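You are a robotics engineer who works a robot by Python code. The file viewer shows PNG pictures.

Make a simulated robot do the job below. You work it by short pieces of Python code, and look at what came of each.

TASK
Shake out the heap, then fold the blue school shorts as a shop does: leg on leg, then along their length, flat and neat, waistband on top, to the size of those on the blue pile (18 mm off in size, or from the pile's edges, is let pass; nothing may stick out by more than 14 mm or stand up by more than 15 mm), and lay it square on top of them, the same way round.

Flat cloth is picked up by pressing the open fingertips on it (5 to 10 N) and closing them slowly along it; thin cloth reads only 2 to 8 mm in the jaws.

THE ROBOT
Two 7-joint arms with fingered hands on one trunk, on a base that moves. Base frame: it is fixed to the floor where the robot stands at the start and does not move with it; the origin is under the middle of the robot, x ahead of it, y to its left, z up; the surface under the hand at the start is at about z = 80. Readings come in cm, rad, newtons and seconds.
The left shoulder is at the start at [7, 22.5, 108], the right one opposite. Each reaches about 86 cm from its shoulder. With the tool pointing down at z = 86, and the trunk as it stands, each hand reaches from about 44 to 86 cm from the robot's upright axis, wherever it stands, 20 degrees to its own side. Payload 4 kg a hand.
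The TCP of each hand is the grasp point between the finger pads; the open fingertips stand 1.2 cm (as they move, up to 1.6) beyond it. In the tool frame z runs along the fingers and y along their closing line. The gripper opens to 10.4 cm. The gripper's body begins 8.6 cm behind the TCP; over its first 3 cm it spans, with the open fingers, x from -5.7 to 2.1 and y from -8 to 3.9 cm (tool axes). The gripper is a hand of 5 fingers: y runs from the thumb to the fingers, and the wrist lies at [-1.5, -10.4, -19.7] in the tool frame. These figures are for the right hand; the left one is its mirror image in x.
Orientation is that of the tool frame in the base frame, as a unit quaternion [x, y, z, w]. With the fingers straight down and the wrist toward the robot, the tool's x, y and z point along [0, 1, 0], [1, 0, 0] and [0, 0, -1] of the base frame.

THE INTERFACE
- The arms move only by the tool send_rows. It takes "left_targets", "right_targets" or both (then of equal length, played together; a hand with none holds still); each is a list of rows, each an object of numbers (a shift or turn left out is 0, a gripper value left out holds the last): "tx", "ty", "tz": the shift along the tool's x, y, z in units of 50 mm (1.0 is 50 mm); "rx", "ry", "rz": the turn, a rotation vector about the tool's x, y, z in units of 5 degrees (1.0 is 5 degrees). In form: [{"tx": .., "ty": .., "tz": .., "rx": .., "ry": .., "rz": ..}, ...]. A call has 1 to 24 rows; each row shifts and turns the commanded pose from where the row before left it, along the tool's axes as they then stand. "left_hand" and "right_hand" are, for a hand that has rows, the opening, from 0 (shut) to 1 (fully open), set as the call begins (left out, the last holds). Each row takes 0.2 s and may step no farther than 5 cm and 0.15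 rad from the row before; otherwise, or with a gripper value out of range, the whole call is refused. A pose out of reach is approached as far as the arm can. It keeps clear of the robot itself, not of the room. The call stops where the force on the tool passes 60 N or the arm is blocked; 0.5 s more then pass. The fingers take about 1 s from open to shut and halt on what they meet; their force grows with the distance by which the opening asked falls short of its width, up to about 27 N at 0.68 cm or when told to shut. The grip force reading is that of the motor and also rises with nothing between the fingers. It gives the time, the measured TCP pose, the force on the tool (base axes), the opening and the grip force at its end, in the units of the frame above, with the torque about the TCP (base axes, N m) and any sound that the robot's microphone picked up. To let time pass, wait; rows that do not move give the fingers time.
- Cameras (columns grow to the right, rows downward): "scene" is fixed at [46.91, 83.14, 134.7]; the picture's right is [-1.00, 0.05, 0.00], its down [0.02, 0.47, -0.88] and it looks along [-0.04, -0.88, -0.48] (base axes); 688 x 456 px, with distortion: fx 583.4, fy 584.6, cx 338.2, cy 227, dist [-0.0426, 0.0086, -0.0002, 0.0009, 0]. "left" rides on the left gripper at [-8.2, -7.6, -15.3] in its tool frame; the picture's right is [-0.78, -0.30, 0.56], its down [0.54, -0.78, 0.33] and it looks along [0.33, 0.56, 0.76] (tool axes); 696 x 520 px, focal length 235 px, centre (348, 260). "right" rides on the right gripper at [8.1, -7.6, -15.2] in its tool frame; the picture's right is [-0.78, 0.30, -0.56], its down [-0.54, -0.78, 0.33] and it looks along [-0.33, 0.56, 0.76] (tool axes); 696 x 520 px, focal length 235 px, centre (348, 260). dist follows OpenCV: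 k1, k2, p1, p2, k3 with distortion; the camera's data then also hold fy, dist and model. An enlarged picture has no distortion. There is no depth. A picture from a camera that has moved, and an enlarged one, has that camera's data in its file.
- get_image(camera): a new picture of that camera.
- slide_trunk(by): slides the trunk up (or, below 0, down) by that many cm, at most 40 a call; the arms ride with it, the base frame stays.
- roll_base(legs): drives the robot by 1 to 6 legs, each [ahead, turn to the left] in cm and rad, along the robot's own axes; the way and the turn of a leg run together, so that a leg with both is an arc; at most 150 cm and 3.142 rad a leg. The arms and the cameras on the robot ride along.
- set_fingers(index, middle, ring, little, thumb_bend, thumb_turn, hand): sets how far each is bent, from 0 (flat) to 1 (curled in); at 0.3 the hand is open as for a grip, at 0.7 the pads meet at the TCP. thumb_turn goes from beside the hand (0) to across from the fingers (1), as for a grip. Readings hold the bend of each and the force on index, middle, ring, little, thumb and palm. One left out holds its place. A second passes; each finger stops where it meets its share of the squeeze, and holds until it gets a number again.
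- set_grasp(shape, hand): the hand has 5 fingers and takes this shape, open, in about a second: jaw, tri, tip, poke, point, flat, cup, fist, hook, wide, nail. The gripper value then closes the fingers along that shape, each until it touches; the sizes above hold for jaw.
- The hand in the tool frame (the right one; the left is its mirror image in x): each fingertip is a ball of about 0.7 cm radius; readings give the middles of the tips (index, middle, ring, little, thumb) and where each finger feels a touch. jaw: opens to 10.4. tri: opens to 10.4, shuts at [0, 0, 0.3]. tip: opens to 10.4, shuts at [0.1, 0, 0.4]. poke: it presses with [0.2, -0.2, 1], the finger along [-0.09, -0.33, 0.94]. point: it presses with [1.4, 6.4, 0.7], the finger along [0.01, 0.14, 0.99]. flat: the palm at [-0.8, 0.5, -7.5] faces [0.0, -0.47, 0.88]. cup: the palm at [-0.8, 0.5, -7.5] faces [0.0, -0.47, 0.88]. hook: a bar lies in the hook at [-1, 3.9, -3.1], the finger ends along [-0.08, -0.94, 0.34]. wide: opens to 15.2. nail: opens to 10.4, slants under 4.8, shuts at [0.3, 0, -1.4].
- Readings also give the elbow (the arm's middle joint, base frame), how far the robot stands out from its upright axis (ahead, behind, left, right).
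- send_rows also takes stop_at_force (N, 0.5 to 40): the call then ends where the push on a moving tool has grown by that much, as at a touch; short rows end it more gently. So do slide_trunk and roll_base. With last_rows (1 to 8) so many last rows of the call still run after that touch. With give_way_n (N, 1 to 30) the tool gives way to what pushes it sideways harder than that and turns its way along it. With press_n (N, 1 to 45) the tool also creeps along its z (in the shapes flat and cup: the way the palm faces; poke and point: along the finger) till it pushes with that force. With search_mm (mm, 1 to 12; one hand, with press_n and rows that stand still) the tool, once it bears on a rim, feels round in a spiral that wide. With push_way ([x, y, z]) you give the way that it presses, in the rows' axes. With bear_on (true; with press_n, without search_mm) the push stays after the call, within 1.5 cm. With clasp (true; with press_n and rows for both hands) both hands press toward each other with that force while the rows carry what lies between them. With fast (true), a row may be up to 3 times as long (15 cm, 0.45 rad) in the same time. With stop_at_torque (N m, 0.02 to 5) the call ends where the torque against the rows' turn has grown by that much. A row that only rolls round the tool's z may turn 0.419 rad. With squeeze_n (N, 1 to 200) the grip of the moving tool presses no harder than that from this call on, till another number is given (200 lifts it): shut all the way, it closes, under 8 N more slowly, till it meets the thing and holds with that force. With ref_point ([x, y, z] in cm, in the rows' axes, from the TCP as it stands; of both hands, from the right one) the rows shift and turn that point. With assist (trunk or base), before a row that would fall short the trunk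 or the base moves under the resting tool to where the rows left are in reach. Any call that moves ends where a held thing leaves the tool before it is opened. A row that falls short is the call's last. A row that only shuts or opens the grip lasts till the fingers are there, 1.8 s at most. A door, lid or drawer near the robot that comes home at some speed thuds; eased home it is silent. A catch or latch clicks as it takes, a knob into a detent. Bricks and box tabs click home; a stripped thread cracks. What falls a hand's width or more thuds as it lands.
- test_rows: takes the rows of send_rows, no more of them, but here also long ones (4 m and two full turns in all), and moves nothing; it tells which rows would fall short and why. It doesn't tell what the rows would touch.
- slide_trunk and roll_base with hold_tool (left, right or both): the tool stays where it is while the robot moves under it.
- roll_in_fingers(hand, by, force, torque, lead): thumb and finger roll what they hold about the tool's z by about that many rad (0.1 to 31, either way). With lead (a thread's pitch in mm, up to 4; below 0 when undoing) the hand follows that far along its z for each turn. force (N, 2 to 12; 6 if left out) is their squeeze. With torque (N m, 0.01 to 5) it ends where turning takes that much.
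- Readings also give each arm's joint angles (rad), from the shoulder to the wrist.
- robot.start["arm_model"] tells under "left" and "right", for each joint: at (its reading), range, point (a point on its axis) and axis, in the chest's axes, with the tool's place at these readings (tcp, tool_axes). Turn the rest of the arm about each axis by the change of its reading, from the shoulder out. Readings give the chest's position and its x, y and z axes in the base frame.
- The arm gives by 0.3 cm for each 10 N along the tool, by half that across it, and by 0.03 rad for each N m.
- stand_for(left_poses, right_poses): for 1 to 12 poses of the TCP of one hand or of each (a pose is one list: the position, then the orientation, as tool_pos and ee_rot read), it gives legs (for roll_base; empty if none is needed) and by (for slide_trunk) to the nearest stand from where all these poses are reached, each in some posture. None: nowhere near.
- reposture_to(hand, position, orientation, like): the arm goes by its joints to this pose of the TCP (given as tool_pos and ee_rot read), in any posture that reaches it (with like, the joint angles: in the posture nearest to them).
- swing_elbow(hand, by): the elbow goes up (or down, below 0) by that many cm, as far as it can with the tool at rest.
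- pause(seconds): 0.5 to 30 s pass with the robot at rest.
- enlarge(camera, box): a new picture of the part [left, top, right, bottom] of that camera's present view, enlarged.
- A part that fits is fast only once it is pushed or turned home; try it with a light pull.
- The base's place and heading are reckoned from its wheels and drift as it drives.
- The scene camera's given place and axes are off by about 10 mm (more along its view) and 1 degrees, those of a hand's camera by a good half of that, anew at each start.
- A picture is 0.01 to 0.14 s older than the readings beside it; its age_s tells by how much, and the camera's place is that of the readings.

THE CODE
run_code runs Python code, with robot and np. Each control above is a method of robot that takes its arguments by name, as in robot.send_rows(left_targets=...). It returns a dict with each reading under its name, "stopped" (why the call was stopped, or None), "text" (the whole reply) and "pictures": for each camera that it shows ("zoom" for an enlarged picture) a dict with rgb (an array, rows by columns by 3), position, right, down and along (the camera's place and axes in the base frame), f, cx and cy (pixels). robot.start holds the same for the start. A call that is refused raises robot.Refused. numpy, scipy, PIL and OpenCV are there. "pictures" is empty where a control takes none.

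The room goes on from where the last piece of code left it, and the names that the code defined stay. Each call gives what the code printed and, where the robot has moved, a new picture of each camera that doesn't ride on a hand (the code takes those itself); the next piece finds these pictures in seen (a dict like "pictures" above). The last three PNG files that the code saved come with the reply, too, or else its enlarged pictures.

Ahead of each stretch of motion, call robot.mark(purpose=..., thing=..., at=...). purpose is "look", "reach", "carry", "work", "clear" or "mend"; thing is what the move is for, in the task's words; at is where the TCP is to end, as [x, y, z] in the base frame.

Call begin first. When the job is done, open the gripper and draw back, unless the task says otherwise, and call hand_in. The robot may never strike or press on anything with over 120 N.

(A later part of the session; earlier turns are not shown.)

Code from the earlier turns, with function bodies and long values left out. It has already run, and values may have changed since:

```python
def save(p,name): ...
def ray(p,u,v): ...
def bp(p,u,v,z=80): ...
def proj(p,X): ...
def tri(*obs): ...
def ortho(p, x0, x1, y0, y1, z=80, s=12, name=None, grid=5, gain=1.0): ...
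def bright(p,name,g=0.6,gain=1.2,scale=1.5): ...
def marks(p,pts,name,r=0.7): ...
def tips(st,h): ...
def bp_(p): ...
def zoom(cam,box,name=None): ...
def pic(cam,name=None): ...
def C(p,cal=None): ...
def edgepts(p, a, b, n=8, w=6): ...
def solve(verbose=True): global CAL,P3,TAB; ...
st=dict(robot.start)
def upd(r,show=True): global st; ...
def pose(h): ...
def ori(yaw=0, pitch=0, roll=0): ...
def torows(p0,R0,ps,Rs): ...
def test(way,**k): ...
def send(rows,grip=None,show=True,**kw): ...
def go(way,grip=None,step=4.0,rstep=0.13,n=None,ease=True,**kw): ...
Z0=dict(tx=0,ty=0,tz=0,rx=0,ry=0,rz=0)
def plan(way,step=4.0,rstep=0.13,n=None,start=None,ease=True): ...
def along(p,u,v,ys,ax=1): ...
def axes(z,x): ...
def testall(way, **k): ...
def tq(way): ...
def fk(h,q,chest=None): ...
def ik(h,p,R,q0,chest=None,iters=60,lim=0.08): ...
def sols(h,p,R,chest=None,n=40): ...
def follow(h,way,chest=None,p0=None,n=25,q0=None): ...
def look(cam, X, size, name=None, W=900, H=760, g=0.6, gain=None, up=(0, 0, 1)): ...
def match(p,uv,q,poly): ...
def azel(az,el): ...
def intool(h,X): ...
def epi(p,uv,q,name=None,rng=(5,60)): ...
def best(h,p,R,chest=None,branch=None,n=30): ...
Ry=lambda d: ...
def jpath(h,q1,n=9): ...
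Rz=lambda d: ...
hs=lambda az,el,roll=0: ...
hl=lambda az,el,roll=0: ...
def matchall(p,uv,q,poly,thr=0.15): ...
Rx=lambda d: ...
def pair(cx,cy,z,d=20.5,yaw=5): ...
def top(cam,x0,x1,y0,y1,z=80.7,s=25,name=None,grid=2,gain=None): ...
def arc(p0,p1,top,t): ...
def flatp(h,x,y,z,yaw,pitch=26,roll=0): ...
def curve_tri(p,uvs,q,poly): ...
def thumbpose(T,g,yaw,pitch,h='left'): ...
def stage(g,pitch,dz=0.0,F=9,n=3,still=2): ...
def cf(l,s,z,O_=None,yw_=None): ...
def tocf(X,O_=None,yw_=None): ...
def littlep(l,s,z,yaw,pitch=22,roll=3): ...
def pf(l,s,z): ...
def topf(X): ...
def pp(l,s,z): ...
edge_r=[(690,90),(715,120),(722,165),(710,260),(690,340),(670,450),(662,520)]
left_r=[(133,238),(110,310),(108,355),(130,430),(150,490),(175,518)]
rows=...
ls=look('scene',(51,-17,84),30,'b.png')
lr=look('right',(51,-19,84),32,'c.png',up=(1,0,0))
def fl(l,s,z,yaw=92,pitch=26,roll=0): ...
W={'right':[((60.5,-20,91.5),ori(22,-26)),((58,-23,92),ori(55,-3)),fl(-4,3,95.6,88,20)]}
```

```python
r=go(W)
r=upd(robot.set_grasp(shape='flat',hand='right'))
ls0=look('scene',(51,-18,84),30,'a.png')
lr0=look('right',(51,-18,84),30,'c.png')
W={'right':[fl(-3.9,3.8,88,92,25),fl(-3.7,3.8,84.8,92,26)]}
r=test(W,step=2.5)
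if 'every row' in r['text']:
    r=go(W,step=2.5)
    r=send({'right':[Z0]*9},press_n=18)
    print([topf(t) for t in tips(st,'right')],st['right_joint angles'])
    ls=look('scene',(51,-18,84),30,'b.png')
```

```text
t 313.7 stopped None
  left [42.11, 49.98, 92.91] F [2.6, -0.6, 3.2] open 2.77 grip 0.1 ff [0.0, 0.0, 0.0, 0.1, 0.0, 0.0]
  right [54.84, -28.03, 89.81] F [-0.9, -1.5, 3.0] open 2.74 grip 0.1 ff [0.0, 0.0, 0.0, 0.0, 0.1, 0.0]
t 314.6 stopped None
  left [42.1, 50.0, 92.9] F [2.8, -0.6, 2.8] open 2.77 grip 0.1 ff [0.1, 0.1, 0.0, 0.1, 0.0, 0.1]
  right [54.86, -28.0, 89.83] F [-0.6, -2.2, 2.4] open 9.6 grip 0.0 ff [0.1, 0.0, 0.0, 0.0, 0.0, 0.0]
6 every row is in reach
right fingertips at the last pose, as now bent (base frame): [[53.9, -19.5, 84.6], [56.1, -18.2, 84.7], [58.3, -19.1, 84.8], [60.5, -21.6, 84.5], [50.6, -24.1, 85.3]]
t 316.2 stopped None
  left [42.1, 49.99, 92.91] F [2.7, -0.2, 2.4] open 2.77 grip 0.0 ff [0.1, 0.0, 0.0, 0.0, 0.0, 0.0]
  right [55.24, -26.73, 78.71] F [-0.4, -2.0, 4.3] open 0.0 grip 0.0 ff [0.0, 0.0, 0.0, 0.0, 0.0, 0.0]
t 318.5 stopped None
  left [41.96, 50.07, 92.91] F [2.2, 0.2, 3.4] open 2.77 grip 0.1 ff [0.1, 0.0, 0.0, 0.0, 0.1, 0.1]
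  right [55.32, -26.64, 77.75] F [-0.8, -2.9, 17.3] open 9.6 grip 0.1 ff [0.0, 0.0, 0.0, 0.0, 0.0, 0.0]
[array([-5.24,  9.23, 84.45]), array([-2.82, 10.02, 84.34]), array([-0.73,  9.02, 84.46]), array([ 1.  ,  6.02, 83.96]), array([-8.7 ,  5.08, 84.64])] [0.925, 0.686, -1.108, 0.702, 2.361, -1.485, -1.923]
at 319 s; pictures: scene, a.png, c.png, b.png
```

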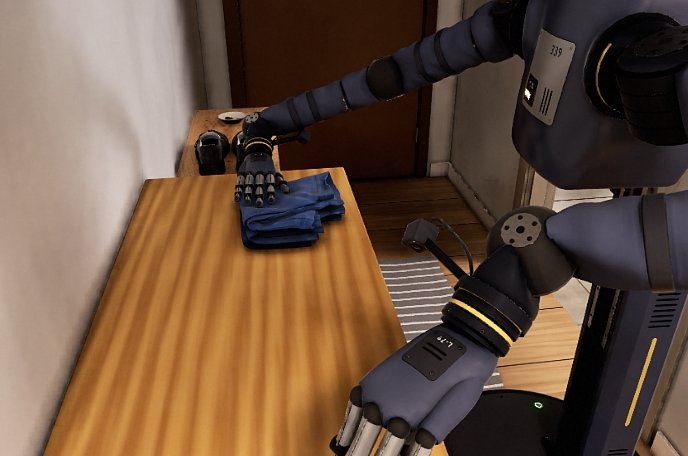

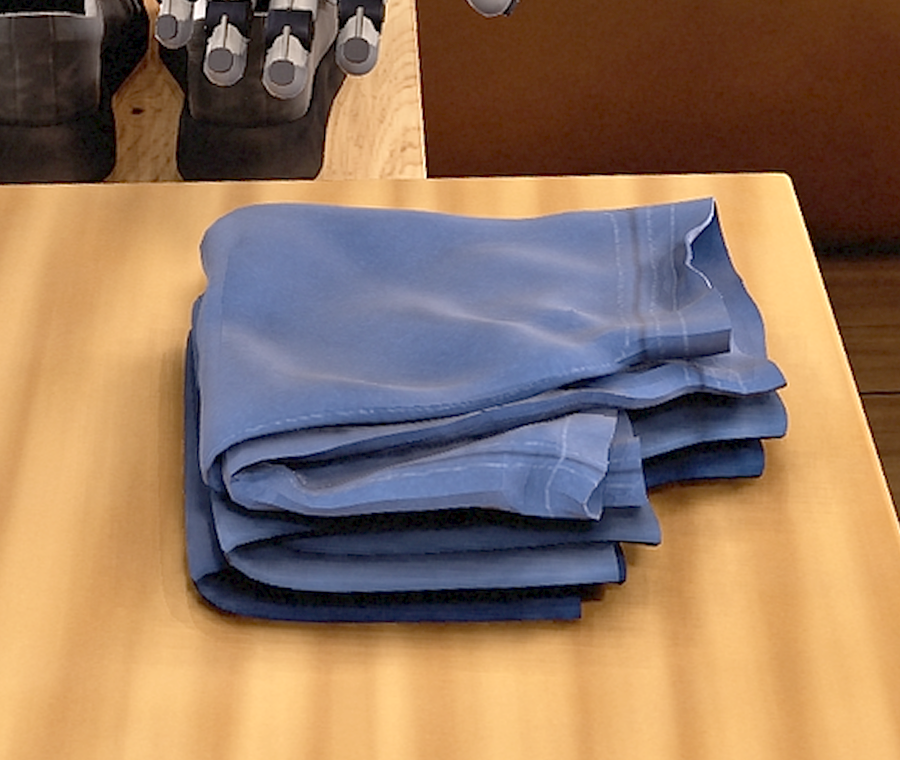

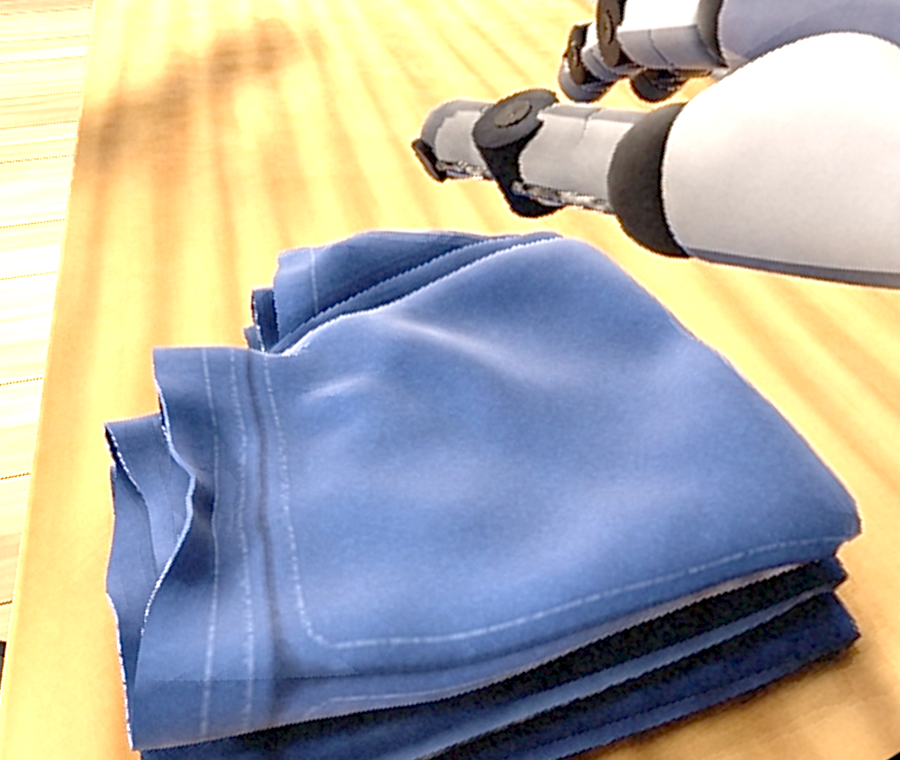

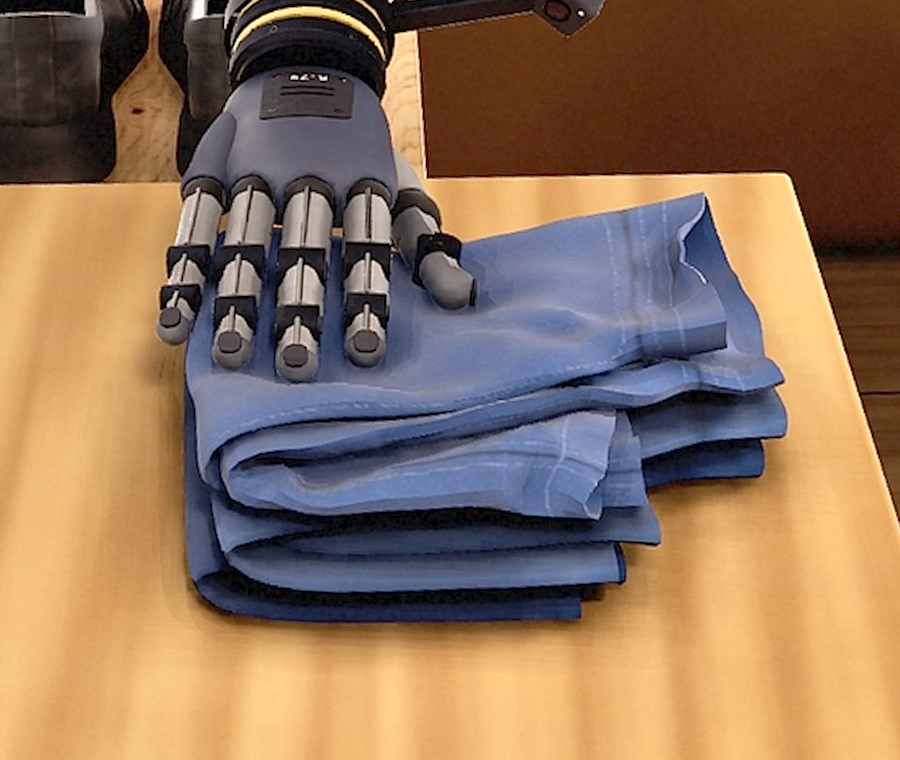

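```python
def pat(l,s,zc,yaw=92,F=18,n=8,lift=3.6,dl=0,ds=0,pitch=26,roll=0):
    pr,Rr=pose('right')
    W={'right':[(pr+[0,0,lift],Rr),fl(l-dl,s-ds,88.0,yaw,pitch,roll),fl(l,s,zc+1.4,yaw,pitch,roll)]}
    robot.mark(purpose='work',thing='folded blue school shorts on the pile',at=[float(v) for v in fl(l,s,zc,yaw,pitch,roll)[0]])
    rows=plan(W,step=2.5); t=robot.test_rows(right_targets=rows['right'])['text']
    if 'every row' not in t: print(t[:500]); return None
    r=send(rows,show=False)
    if r['stopped']: return None
    r=send({'right':[Z0]*n},press_n=F)
    print([topf(t) for t in tips(st,'right')],st['right_joint angles'])
    return r
if pat(-3.9,13.5,83.7,ds=0.5):
    ls=look('scene',(51,-18,84),30,'b.png')
    if pat(-10.5,14.5,83.5,ds=0.7):
        ls=look('scene',(51,-18,84),30,'c.png')
```

```text
t 322.5 stopped None
  left [41.97, 50.02, 92.93] F [1.7, 0.2, 2.2] open 2.77 grip 0.0 ff [0.0, 0.0, 0.0, 0.0, 0.0, 0.0]
  right [53.58, -17.27, 77.75] F [-1.5, -2.5, 18.9] open 0.0 grip 0.0 ff [0.0, 0.1, 0.0, 0.0, 0.1, 0.0]
[array([-5.54, 19.03, 84.05]), array([-3.11, 19.98, 84.03]), array([-0.93, 18.64, 84.  ]), array([ 0.91, 15.99, 84.15]), array([-8.9 , 14.95, 84.44])] [0.86, 0.714, -1.126, 1.094, 2.274, -1.192, -1.691]
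t 326.7 stopped None
  left [41.98, 50.04, 92.91] F [1.2, 0.0, 1.7] open 2.77 grip 0.0 ff [0.0, 0.0, 0.1, 0.1, 0.1, 0.0]
  right [46.91, -17.26, 77.57] F [0.3, -2.3, 18.2] open 0.0 grip 0.0 ff [0.1, 0.0, 0.1, 0.0, 0.0, 0.0]
[array([-12.11,  20.04,  84.03]), array([-9.74, 20.87, 83.86]), array([-7.61, 19.7 , 84.04]), array([-5.67, 16.91, 84.21]), array([-15.38,  15.86,  84.29])] [0.717, 0.89, -1.107, 1.415, 2.286, -1.047, -1.663]
at 327 s; pictures: scene, b.png, c.png
```

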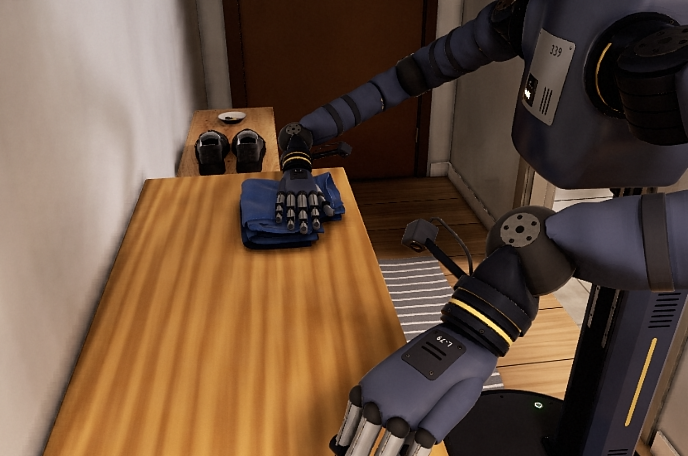

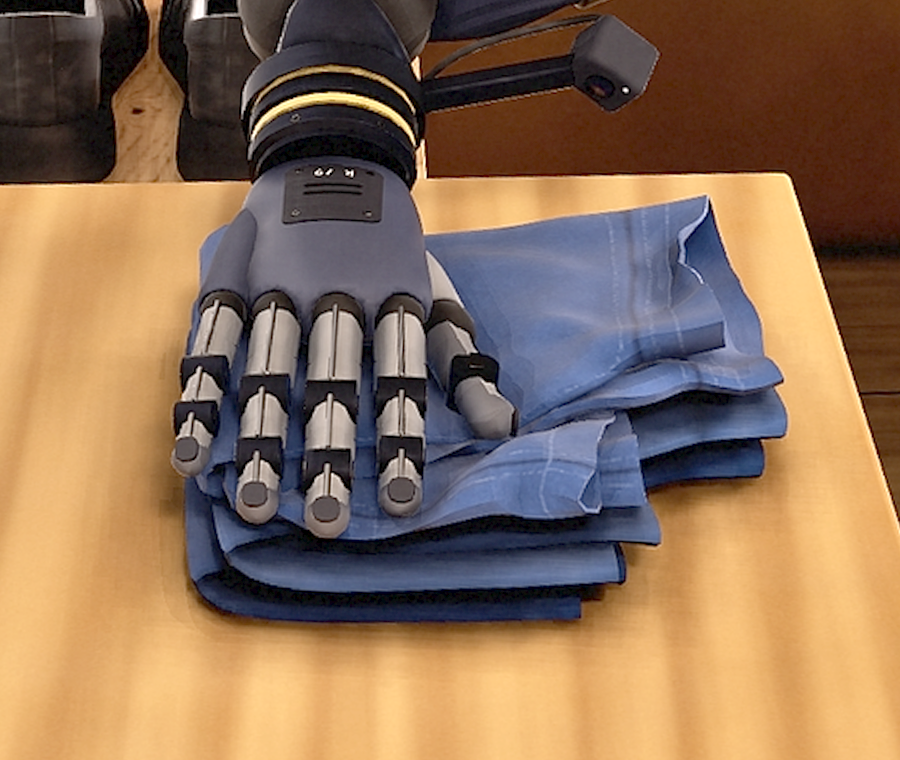

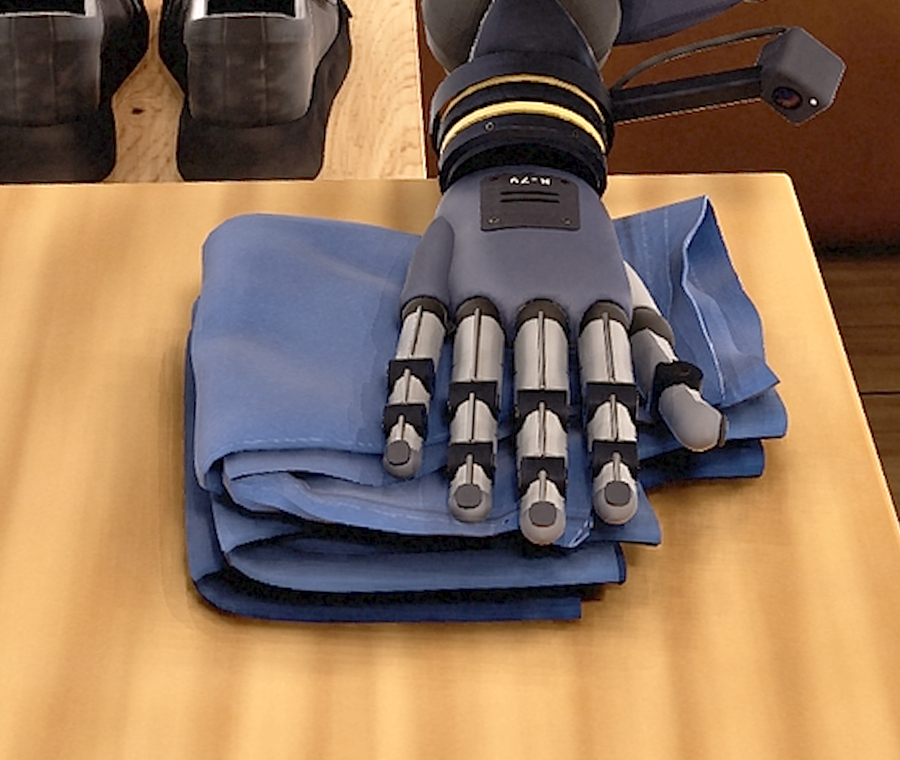

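```python
if pat(-16.6,6.8,83.3,yaw=97,dl=-1.5,lift=4.2):
    ls=look('scene',(51,-18,84),30,'c.png')
```

```text
t 330.9 stopped None
  left [41.99, 50.04, 92.91] F [1.9, 0.6, 2.1] open 2.77 grip 0.0 ff [0.0, 0.0, 0.0, 0.0, 0.0, 0.0]
  right [42.35, -25.69, 77.27] F [0.8, -2.3, 17.8] open 0.0 grip 0.0 ff [0.0, 0.1, 0.0, 0.0, 0.1, 0.0]
[array([-18.67,  12.11,  84.01]), array([-16.3 ,  13.08,  84.01]), array([-14.22,  12.26,  84.14]), array([-12.  ,   9.55,  84.32]), array([-21.55,   7.65,  84.05])] [0.611, 1.037, -1.037, 1.37, 2.402, -1.258, -1.894]
at 331 s; pictures: scene, c.png
```

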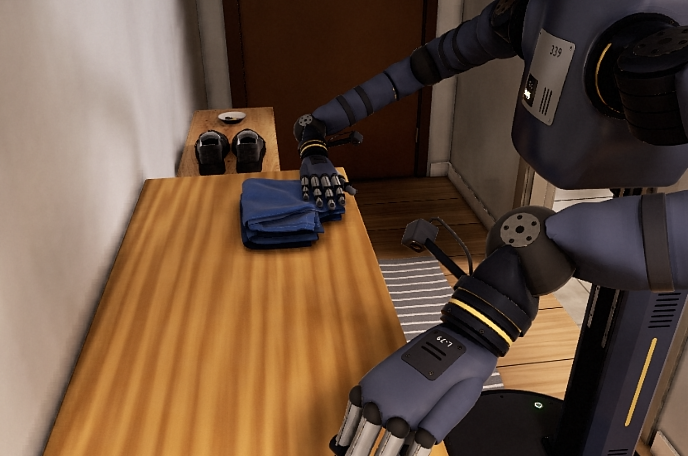

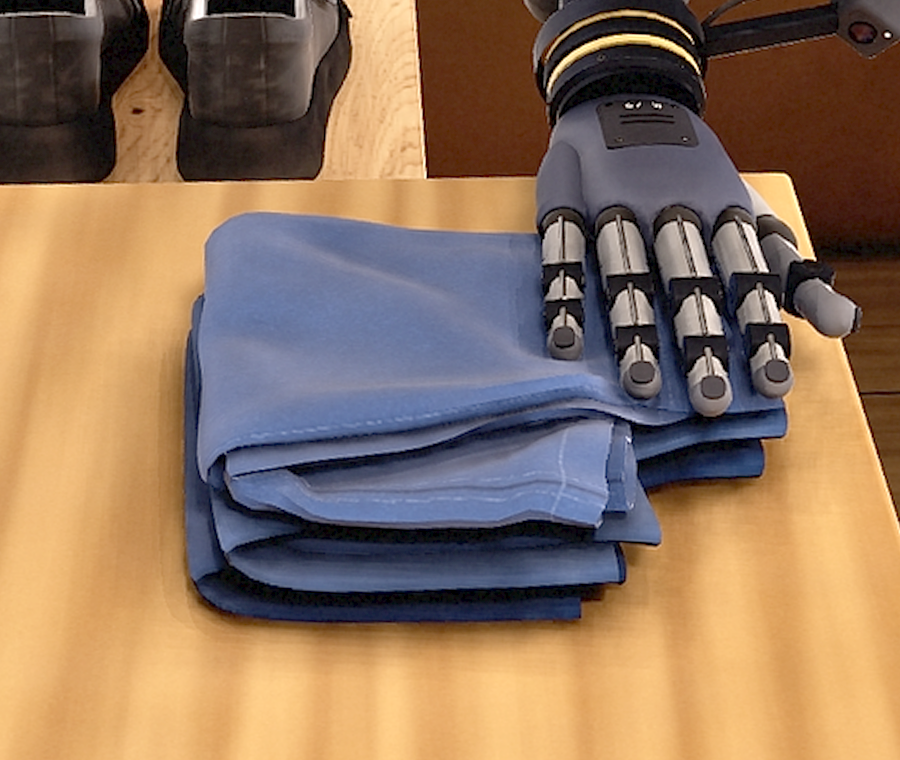

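```python
pr,Rr=pose('right')
W={'right':[(pr+[0,0,4.5],Rr),fl(-12,0,91,92,24),fl(-8,-7,93.5,88,20)]}
robot.mark(purpose='clear',thing='folded blue school shorts on the pile',at=[float(v) for v in W['right'][-1][0]])
r=test(W,step=3)
if 'every row' in r['text']:
    r=go(W,step=3)
    ls=look('scene',(51,-18,84),26,'b.png')
    lr=look('right',(51,-20,84),28,'c.png')
    top('scene',36,66,-35,-3,z=84.5,s=26,name='d.png',grid=2)
```

```text
9 every row is in reach
right fingertips at the last pose, as now bent (base frame): [[51.7, -30.1, 92.5], [54.0, -29.0, 92.3], [56.1, -29.9, 92.6], [58.3, -32.5, 93.1], [48.7, -34.4, 93.4]]
t 333.1 stopped None
  left [42.11, 49.99, 92.91] F [1.0, -0.4, 3.1] open 2.77 grip 0.2 ff [0.1, 0.0, 0.0, 0.0, 0.1, 0.0]
  right [52.56, -38.4, 87.2] F [-0.3, -1.2, 0.9] open 0.0 grip 0.0 ff [0.0, 0.1, 0.0, 0.1, 0.0, 0.0]
at 333 s; pictures: scene, b.png, c.png, d.png
```

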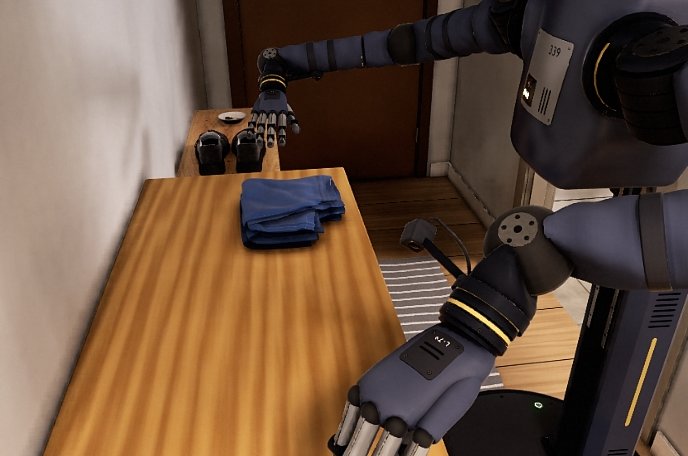

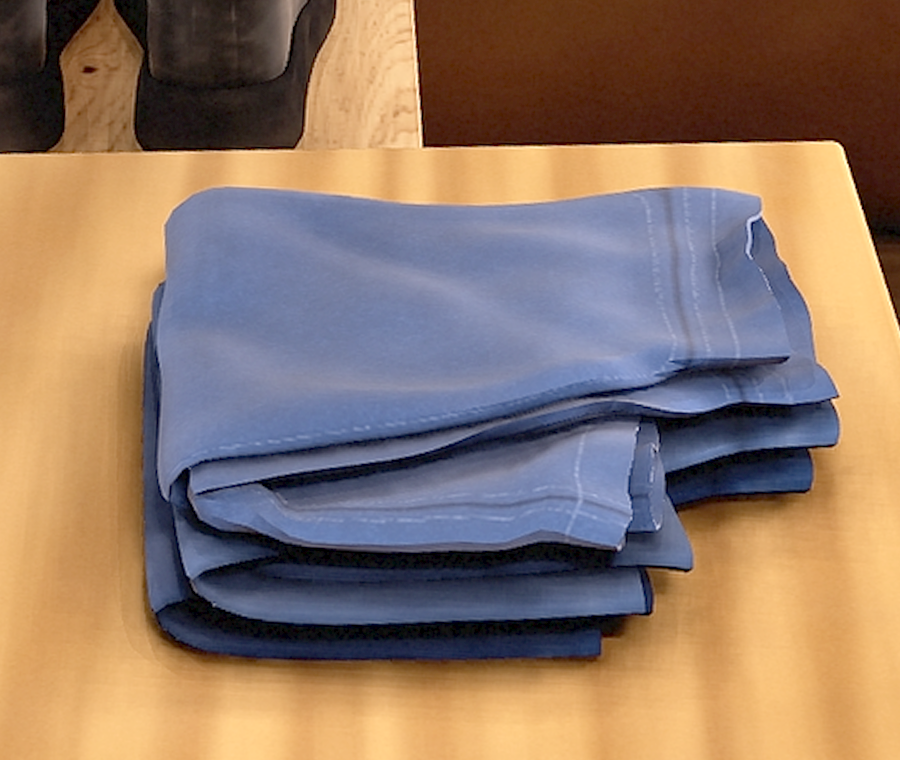

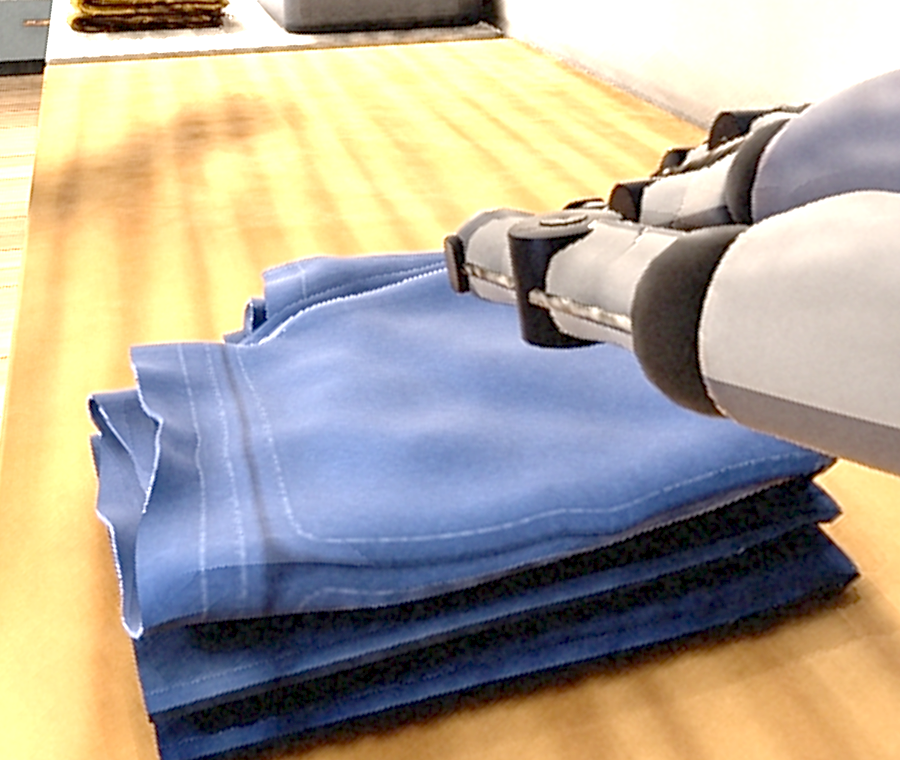

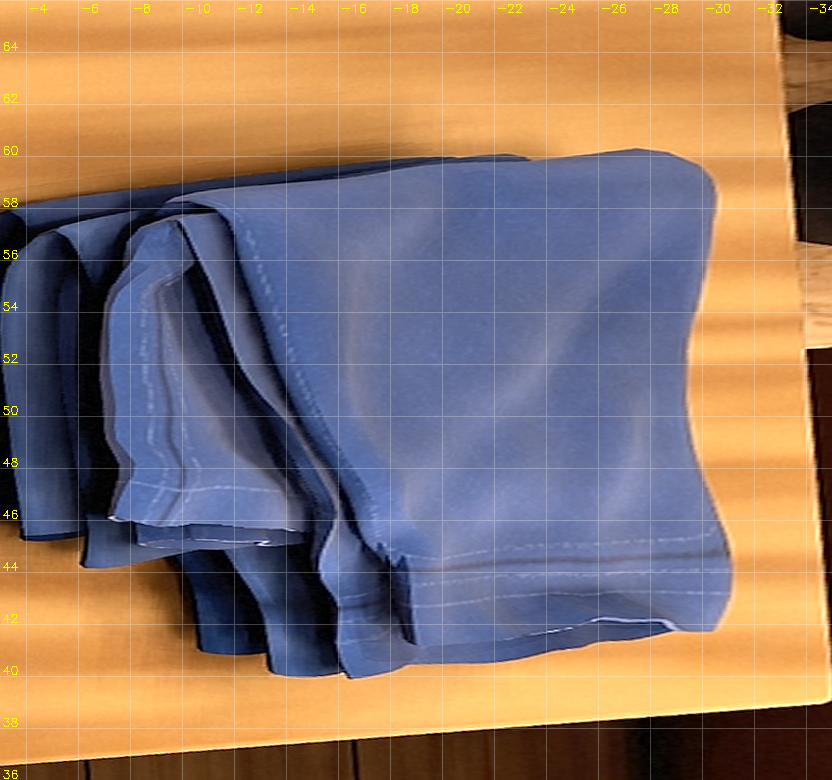

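```python
for n,o in dict(band_outerL=((ls,788,359),(lr,133,348)),band_innerL=((ls,836,398),(lr,90,400)),hem_top=((ls,622,548),(lr,263,272)),stitch_corner=((ls,645,200),(lr,300,535)),
                seamL=((ls,672,365),(lr,222,345)),pile_bandL=((ls,838,440),(lr,92,440))).items():
    X,e=tri(*o); print(n,X.round(2),e,topf(X))
rim_r=[(133,348),(137,385),(145,408),(160,420),(157,460),(148,500),(137,530),(137,580),(140,630)]
for uv in [(780,320),(768,285),(750,258),(750,235),(756,217),(762,210)]:
    X,e,q=match(ls,uv,lr,rim_r); print('rim',uv,q,X.round(2),round(e,2),topf(X))
seam_s=[(190,468),(240,455),(330,440),(420,422),(500,400),(570,386),(620,385),(660,378)]
for uv in [(440,270),(400,280),(350,295),(300,310),(270,335)]:
    X,e,q=match(lr,uv,ls,seam_s); print('top side edge',uv,q,X.round(2),round(e,2),topf(X))
sil_s=[(170,215),(190,196),(220,187),(300,191),(400,203),(480,206),(560,201),(620,192),(680,186),(740,193)]
for uv in [(320,540),(400,538),(480,527),(560,510),(620,505),(700,478),(780,456)]:
    X,e,q=match(lr,uv,ls,sil_s); print('right stitch',uv,q,X.round(2),round(e,2),topf(X))
print('pile right corner',topf(bp(lr,150,720,82.2)))
```

```text
band_outerL [ 41.4  -17.7   85.01] [0.09, 0.09] [-17.31  12.75  85.01]
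band_innerL [ 39.94 -18.12  83.58] [0.09, 0.09] [-18.81  12.56  83.58]
hem_top [46.   -8.66 83.73] [0.0, 0.0] [-11.38  20.98  83.73]
stitch_corner [ 45.45 -28.94  84.98] [0.08, 0.08] [-15.02   1.02  84.98]
seamL [ 44.4  -17.64  84.8 ] [0.22, 0.22] [-14.33  12.35  84.8 ]
pile_bandL [ 39.82 -18.16  82.2 ] [0.09, 0.09] [-18.93  12.53  82.2 ]
rim (780, 320) [133. 348.] [ 41.56 -19.05  85.61] 0.04 [-17.36  11.39  85.61]
rim (768, 285) [137. 385.] [ 41.78 -21.53  85.57] 0.0 [-17.51   8.9   85.57]
rim (750, 258) [154. 415.] [ 42.26 -23.42  85.57] 0.0 [-17.33   6.96  85.57]
rim (750, 235) [152. 413.] [ 42.26 -24.13  86.  ] 0.0 [-17.44   6.26  86.  ]
rim (756, 217) [142. 400.] [ 42.09 -24.32  86.51] 0.0 [-17.64   6.1   86.51]
rim (762, 210) [134. 362.] [ 41.96 -23.4   87.15] 0.0 [-17.63   7.03  87.15]
top side edge (440, 270) [401. 426.] [ 52.15 -13.12  84.98] 0.01 [-5.98 15.63 84.98]
top side edge (400, 280) [461. 411.] [ 50.52 -13.97  85.05] 0.0 [-7.72 15.04 85.05]
top side edge (350, 295) [531. 394.] [ 48.59 -15.05  85.08] 0.0 [-9.79 14.26 85.08]
top side edge (300, 310) [595. 385.] [ 46.81 -15.81  85.  ] 0.0 [-11.67  13.79  85.  ]
top side edge (270, 335) [633. 383.] [ 45.73 -16.78  84.63] 0.01 [-12.88  12.99  84.63]
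right stitch (320, 540) [626. 191.] [ 45.95 -29.37  85.07] 0.01 [-14.59   0.52  85.07]
right stitch (400, 538) [568. 200.] [ 47.78 -29.28  84.79] 0.01 [-12.77   0.33  84.79]
right stitch (480, 527) [506. 204.] [ 49.72 -29.08  84.68] 0.01 [-10.82   0.23  84.68]
right stitch (560, 510) [441. 205.] [ 51.76 -28.86  84.74] 0.01 [-8.78  0.13 84.74]
right stitch (620, 505) [394. 202.] [ 53.24 -28.97  84.74] 0.02 [-7.33 -0.2  84.74]
right stitch (700, 478) [325. 194.] [ 55.39 -28.74  85.08] 0.01 [-5.17 -0.3  85.08]
right stitch (780, 456) [253. 189.] [ 57.62 -28.52  85.31] 0.0 [-2.93 -0.43 85.31]
pile right corner [-18.87  -0.65  82.2 ]
at 333 s; pictures: none, as the robot has not moved
```

```python
W={'right':[fl(-15,-5,92,68,22),fl(-20.5,1.5,88.6,42,24)]}
robot.mark(purpose='work',thing='waistband of the folded blue school shorts',at=[float(v) for v in fl(-19.8,3.2,83.3,40,25)[0]])
print(tq({'right':W['right']+[fl(-19.8,3.2,83.3,40,25),fl(-6.8,-0.8,88,40,25),fl(-6.8,-0.8,83.7,40,25)]}))
r=test(W,step=3)
if 'every row' in r['text']:
    r=go(W,step=3)
    print(st['right_joint angles'],st['right_elbow'])
    lr=look('right',(42,-22,84),20,'c.png')
    print(lr['position'])
```

```text
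every row is in reach
8 every row is in reach
right fingertips at the last pose, as now bent (base frame): [[42.4, -24.2, 88.3], [44.8, -25.1, 88.7], [45.6, -27.4, 88.7], [45.2, -30.7, 88.9], [37.2, -25.1, 89.1]]
t 336.3 stopped None
  left [42.09, 49.99, 92.91] F [1.4, 0.0, 3.8] open 2.77 grip 0.0 ff [0.0, 0.1, 0.0, 0.0, 0.1, 0.0]
  right [37.41, -30.22, 82.52] F [0.5, -3.2, 1.0] open 0.0 grip 0.1 ff [0.0, 0.0, 0.0, 0.0, 0.0, 0.0]
[-0.572, 0.634, 0.428, 2.133, 1.538, -0.92, -0.941] [-5.6, -42.7, 94.1]
[ 21.76 -33.53  93.53]
at 336 s; pictures: scene, c.png
```

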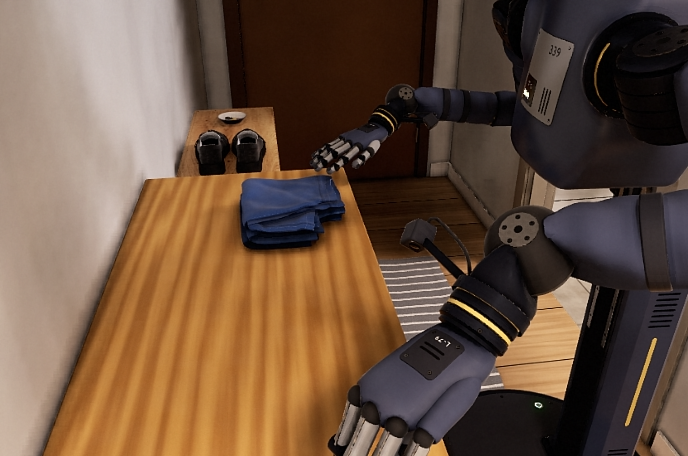

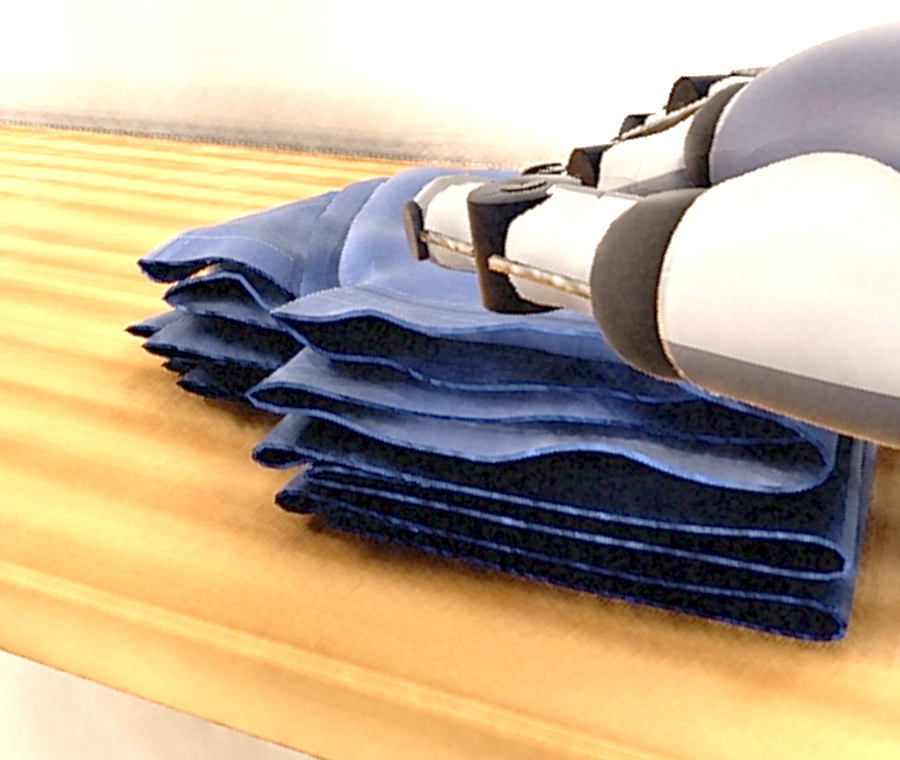

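```python
rim_n=[(272,313),(320,319),(370,312),(410,325),(450,333),(520,326),(600,335),(650,360),(690,385),(760,410),(820,440),(833,465)]
print('outerL',topf(tri((ls,788,359),(lr,272,313))[0]),'innerL',topf(tri((ls,836,398),(lr,248,395))[0]))
rim_s=[(788,359),(784,335),(780,315),(768,285),(752,260),(749,235),(755,218),(762,212),(760,198)]
for uv in rim_n[1:]:
    X,e,q=match(lr,uv,ls,rim_s); print(uv,q,round(e,2),topf(X))
low_s=[(836,398),(828,370),(815,362),(810,320),(795,285),(778,255),(770,232),(762,215)]
for uv in [(330,415),(400,447),(480,460),(570,450),(680,478),(790,490)]:
    X,e,q=match(lr,uv,ls,low_s); print('lowest',uv,q,round(e,2),topf(X))
print('hem top',topf(tri((ls,622,548),(lr,138,262))[0]),'hem bottom',topf(tri((ls,658,530),(lr,163,296))[0]))
```

```text
outerL [-17.39  12.8   85.04] innerL [-18.89  12.65  83.62]
(320, 319) [784. 337.] 0.0 [-17.53  11.49  85.1 ]
(370, 312) [777. 308.] 0.0 [-17.55  10.23  85.43]
(410, 325) [773. 299.] 0.0 [-17.62   9.24  85.27]
(450, 333) [769. 287.] 0.0 [-17.66   8.3   85.22]
(520, 326) [752. 258.] 0.0 [-17.41   6.8   85.48]
(600, 335) [751. 229.] 0.0 [-17.71   5.    85.62]
(650, 360) [753. 223.] 0.0 [-18.     3.89  85.33]
(690, 385) [754. 221.] 0.0 [-18.18   3.04  84.98]
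(760, 410) [761. 205.] 0.0 [-18.67   1.62  84.87]
(820, 440) [760. 201.] 0.0 [-18.87   0.47  84.53]
(833, 465) [762. 209.] 0.0 [-18.98   0.18  84.11]
lowest (330, 415) [828. 370.] 0.0 [-19.06  10.55  83.51]
lowest (400, 447) [815. 361.] 0.0 [-19.02   8.93  83.  ]
lowest (480, 460) [811. 329.] 0.0 [-19.27   7.02  83.14]
lowest (570, 450) [796. 288.] 0.0 [-19.16   5.15  83.64]
lowest (680, 478) [783. 264.] 0.0 [-19.18   2.93  83.44]
lowest (790, 490) [771. 234.] 0.0 [-19.16   0.88  83.55]
hem top [-11.36  20.92  83.74] hem bottom [-12.63  19.2   83.25]
at 336 s; pictures: none, as the robot has not moved
```

```python
W={'right':[fl(-20.0,2.8,86.6,40,23),fl(-20.6,2.8,84.2,40,23)]}
r=test(W,step=2)
if 'every row' in r['text']:
    r=go(W,step=2)
    r=send({'right':[Z0]*14},press_n=22)
    print([topf(t) for t in tips(st,'right')],st['right_joint angles'])
    ls1=look('scene',(47,-21,84),22,'b.png')
    lr1=look('right',(42,-22,84),20,'c.png')
```

```text
4 every row is in reach
right fingertips at the last pose, as now bent (base frame): [[42.4, -23.0, 84.0], [44.7, -24.1, 84.3], [45.5, -26.3, 84.4], [45.0, -29.6, 84.6], [37.2, -23.7, 84.9]]
t 337.6 stopped None
  left [42.08, 50.03, 92.9] F [0.8, 0.0, 3.9] open 2.77 grip 0.0 ff [0.0, 0.0, 0.1, 0.0, 0.1, 0.0]
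  right [37.16, -28.9, 78.39] F [2.3, -0.8, 4.1] open 0.0 grip 0.1 ff [0.1, 0.0, 0.0, 0.0, 0.0, 0.0]
t 340.9 stopped None
  left [41.95, 50.1, 92.9] F [1.0, 0.3, 3.0] open 2.77 grip 0.0 ff [0.1, 0.0, 0.1, 0.0, 0.0, 0.0]
  right [37.26, -28.81, 77.48] F [3.4, 0.7, 21.7] open 0.0 grip 0.0 ff [0.0, 0.0, 0.0, 0.1, 0.1, 0.0]
[array([-17.23,   7.4 ,  84.08]), array([-15.25,   5.91,  84.07]), array([-14.92,   3.56,  84.04]), array([-15.91,   0.33,  84.02]), array([-22.66,   7.39,  84.22])] [-0.574, 0.527, 0.33, 2.035, 1.548, -0.817, -1.122]
at 341 s; pictures: scene, b.png, c.png
```

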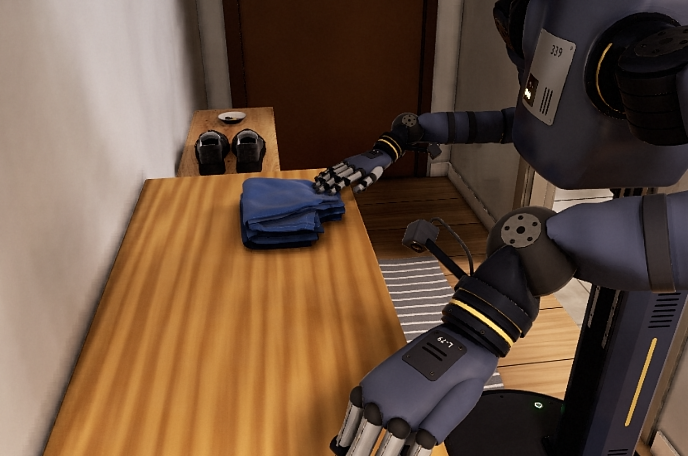

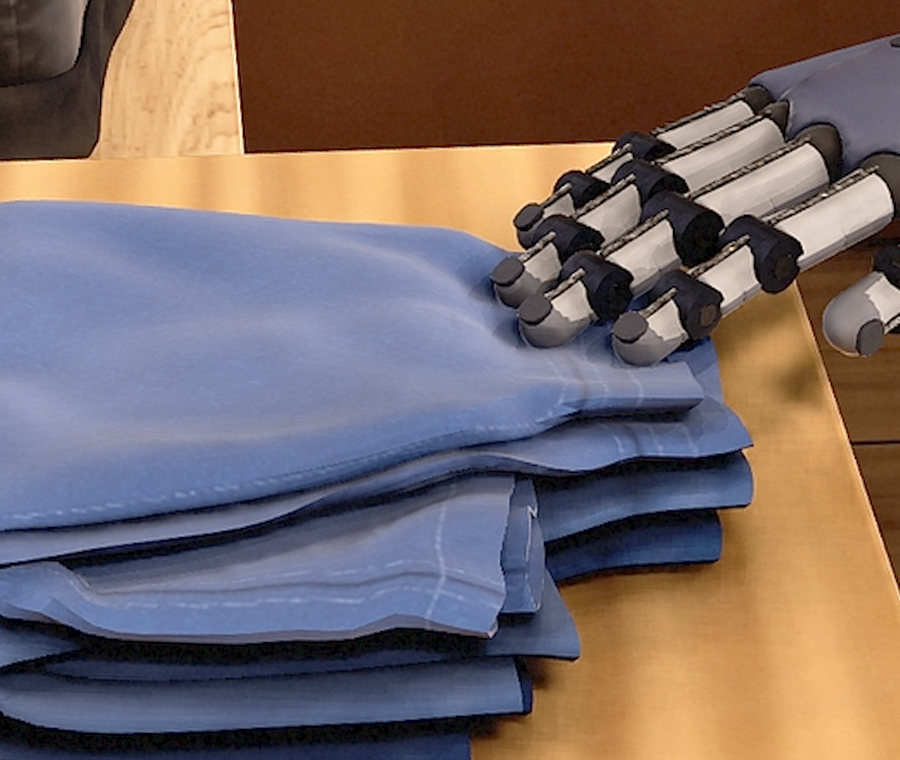

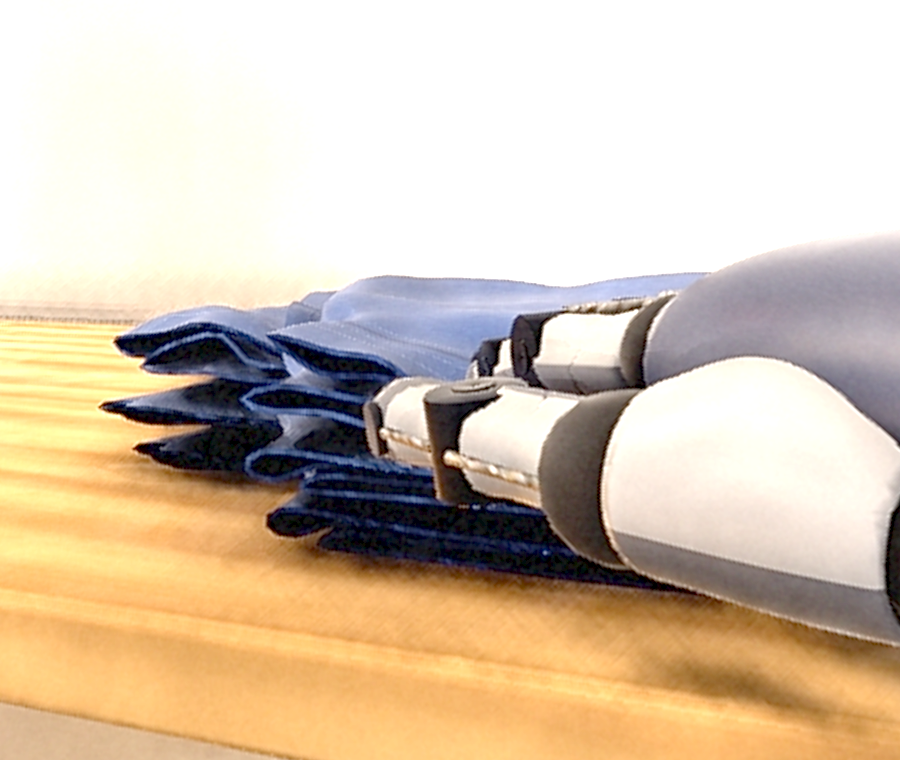

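```python
pr,Rr=pose('right')
W={'right':[(pr+[0,0,3],Rr),fl(-19.5,-0.5,89.0,42,24)]}
robot.mark(purpose='work',thing='folded blue school shorts on the pile',at=[float(v) for v in fl(-6.8,-0.8,83.8,40,24)[0]])
r=go(W,step=2.5)
ls=look('scene',(51,-18,84),26,'b.png')
lr=look('right',(42,-22,84),20,'c.png')
```

```text
t 342.4 stopped None
  left [42.09, 49.99, 92.94] F [1.7, 0.4, 2.7] open 2.77 grip 0.1 ff [0.0, 0.0, 0.0, 0.0, 0.0, 0.1]
  right [38.84, -32.07, 81.73] F [-1.0, 0.7, -0.3] open 0.0 grip 0.1 ff [0.0, 0.0, 0.0, 0.0, 0.0, 0.0]
at 342 s; pictures: scene, b.png, c.png
```

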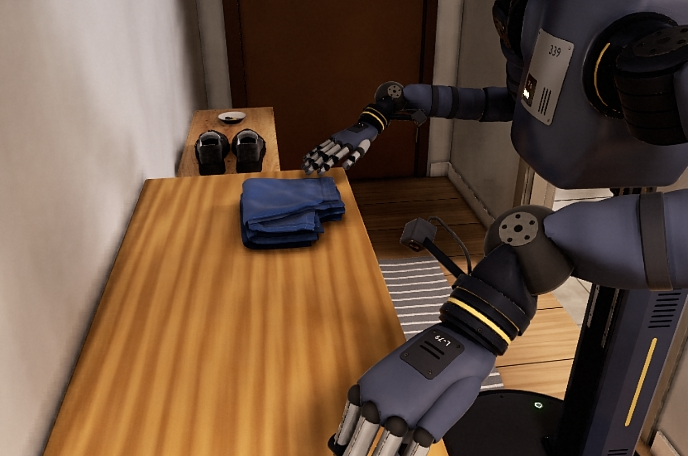

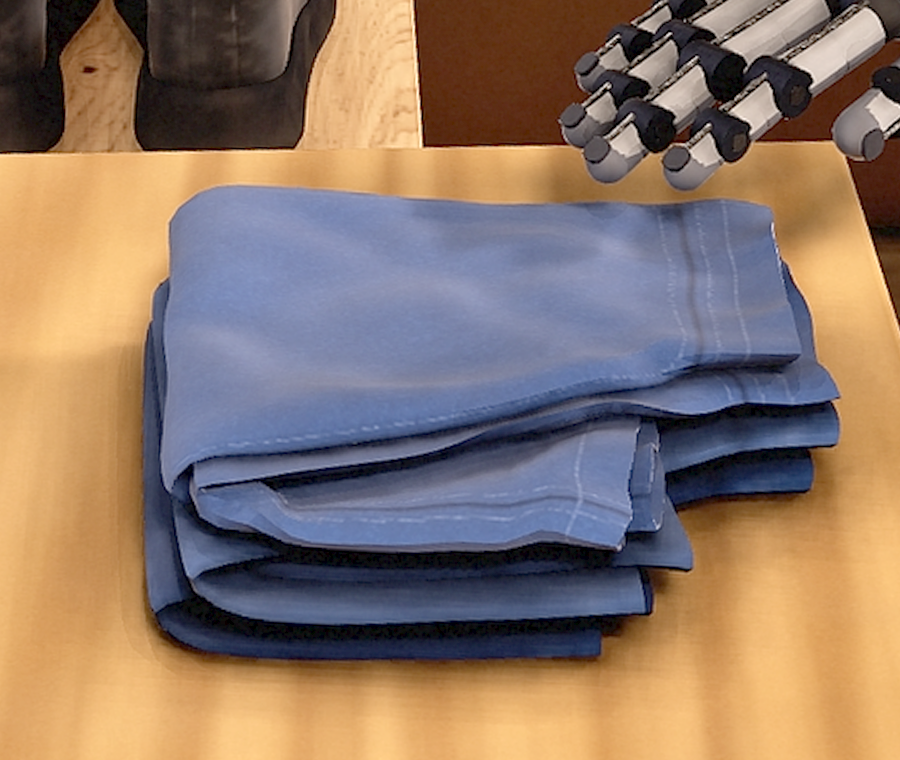

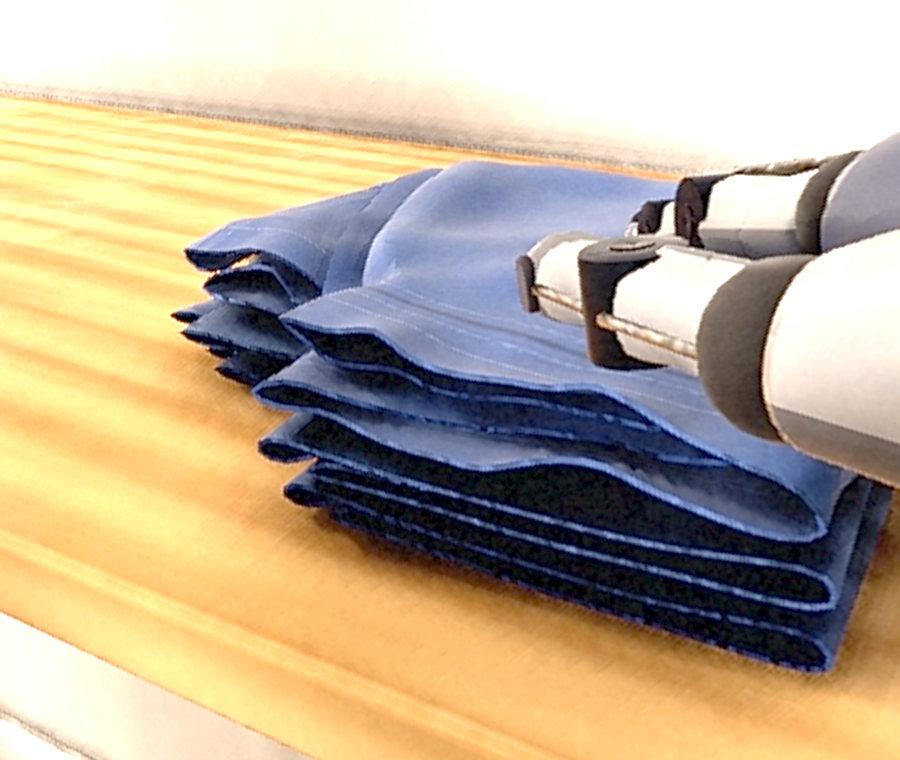

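```python
rim_n=[(281,318),(330,331),(375,331),(420,368),(480,380),(540,389),(600,387),(660,425),(730,462),(800,497),(823,530)]
rim_s=[(801,357),(795,335),(790,305),(783,270),(775,240),(772,210)]
for uv in rim_n:
    X,e,q=match(lr,uv,ls,rim_s); print(uv,q,round(e,2),topf(X))
W={'right':[fl(-12,0,88.6,41,23),fl(-7.6,0.2,87.6,40,23),fl(-7.2,0.3,85.5,40,23)]}
r=test(W,step=2.5)
if 'every row' in r['text']:
    r=go(W,step=2.5)
    r=send({'right':[Z0]*14},press_n=22)
    print([topf(t) for t in tips(st,'right')],st['right_joint angles'])
    ls1=look('scene',(51,-18,84),26,'b.png')
    lr1=look('right',(48,-18,84),20,'c.png')
```

```text
(281, 318) [801. 357.] 0.02 [-17.83  12.53  84.94]
(330, 331) [796. 338.] 0.0 [-17.94  11.15  84.88]
(375, 331) [791. 312.] 0.0 [-18.03   9.91  85.13]
(420, 368) [791. 311.] 0.0 [-18.28   8.67  84.58]
(480, 380) [786. 287.] 0.0 [-18.42   7.18  84.65]
(540, 389) [781. 264.] 0.0 [-18.53   5.79  84.77]
(600, 387) [775. 238.] 0.0 [-18.55   4.53  85.08]
(660, 425) [774. 233.] 0.0 [-18.8    3.22  84.65]
(730, 462) [773. 224.] 0.0 [-19.05   1.79  84.32]
(800, 497) [772. 214.] 0.0 [-19.28   0.46  84.04]
(823, 530) [773. 221.] 0.0 [-19.41  -0.02  83.57]
7 every row is in reach
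right fingertips at the last pose, as now bent (base frame): [[55.9, -23.3, 85.5], [58.3, -24.4, 85.5], [58.9, -26.6, 85.6], [58.5, -30.0, 85.9], [50.7, -24.1, 86.1]]
t 344.2 stopped None
  left [42.1, 49.99, 92.92] F [1.7, 1.0, 3.1] open 2.77 grip 0.0 ff [0.0, 0.1, 0.0, 0.0, 0.1, 0.1]
  right [50.67, -29.26, 79.52] F [-0.4, -2.9, 3.0] open 0.0 grip 0.1 ff [0.0, 0.0, 0.1, 0.1, 0.1, 0.1]
t 347.5 stopped None
  left [41.93, 50.13, 92.89] F [1.0, 1.2, 2.7] open 2.77 grip 0.0 ff [0.1, 0.0, 0.0, 0.1, 0.1, 0.1]
  right [50.75, -29.24, 77.9] F [3.7, 2.3, 21.7] open 9.6 grip 0.0 ff [0.0, 0.1, 0.0, 0.0, 0.1, 0.0]
[array([-4.06,  4.91, 84.4 ]), array([-1.89,  3.51, 84.38]), array([-1.57,  1.08, 84.32]), array([-2.5 , -1.93, 84.6 ]), array([-9.48,  4.97, 84.53])] [-0.08, 0.634, 0.052, 1.714, 1.463, -0.827, -0.972]
at 348 s; pictures: scene, b.png, c.png
```

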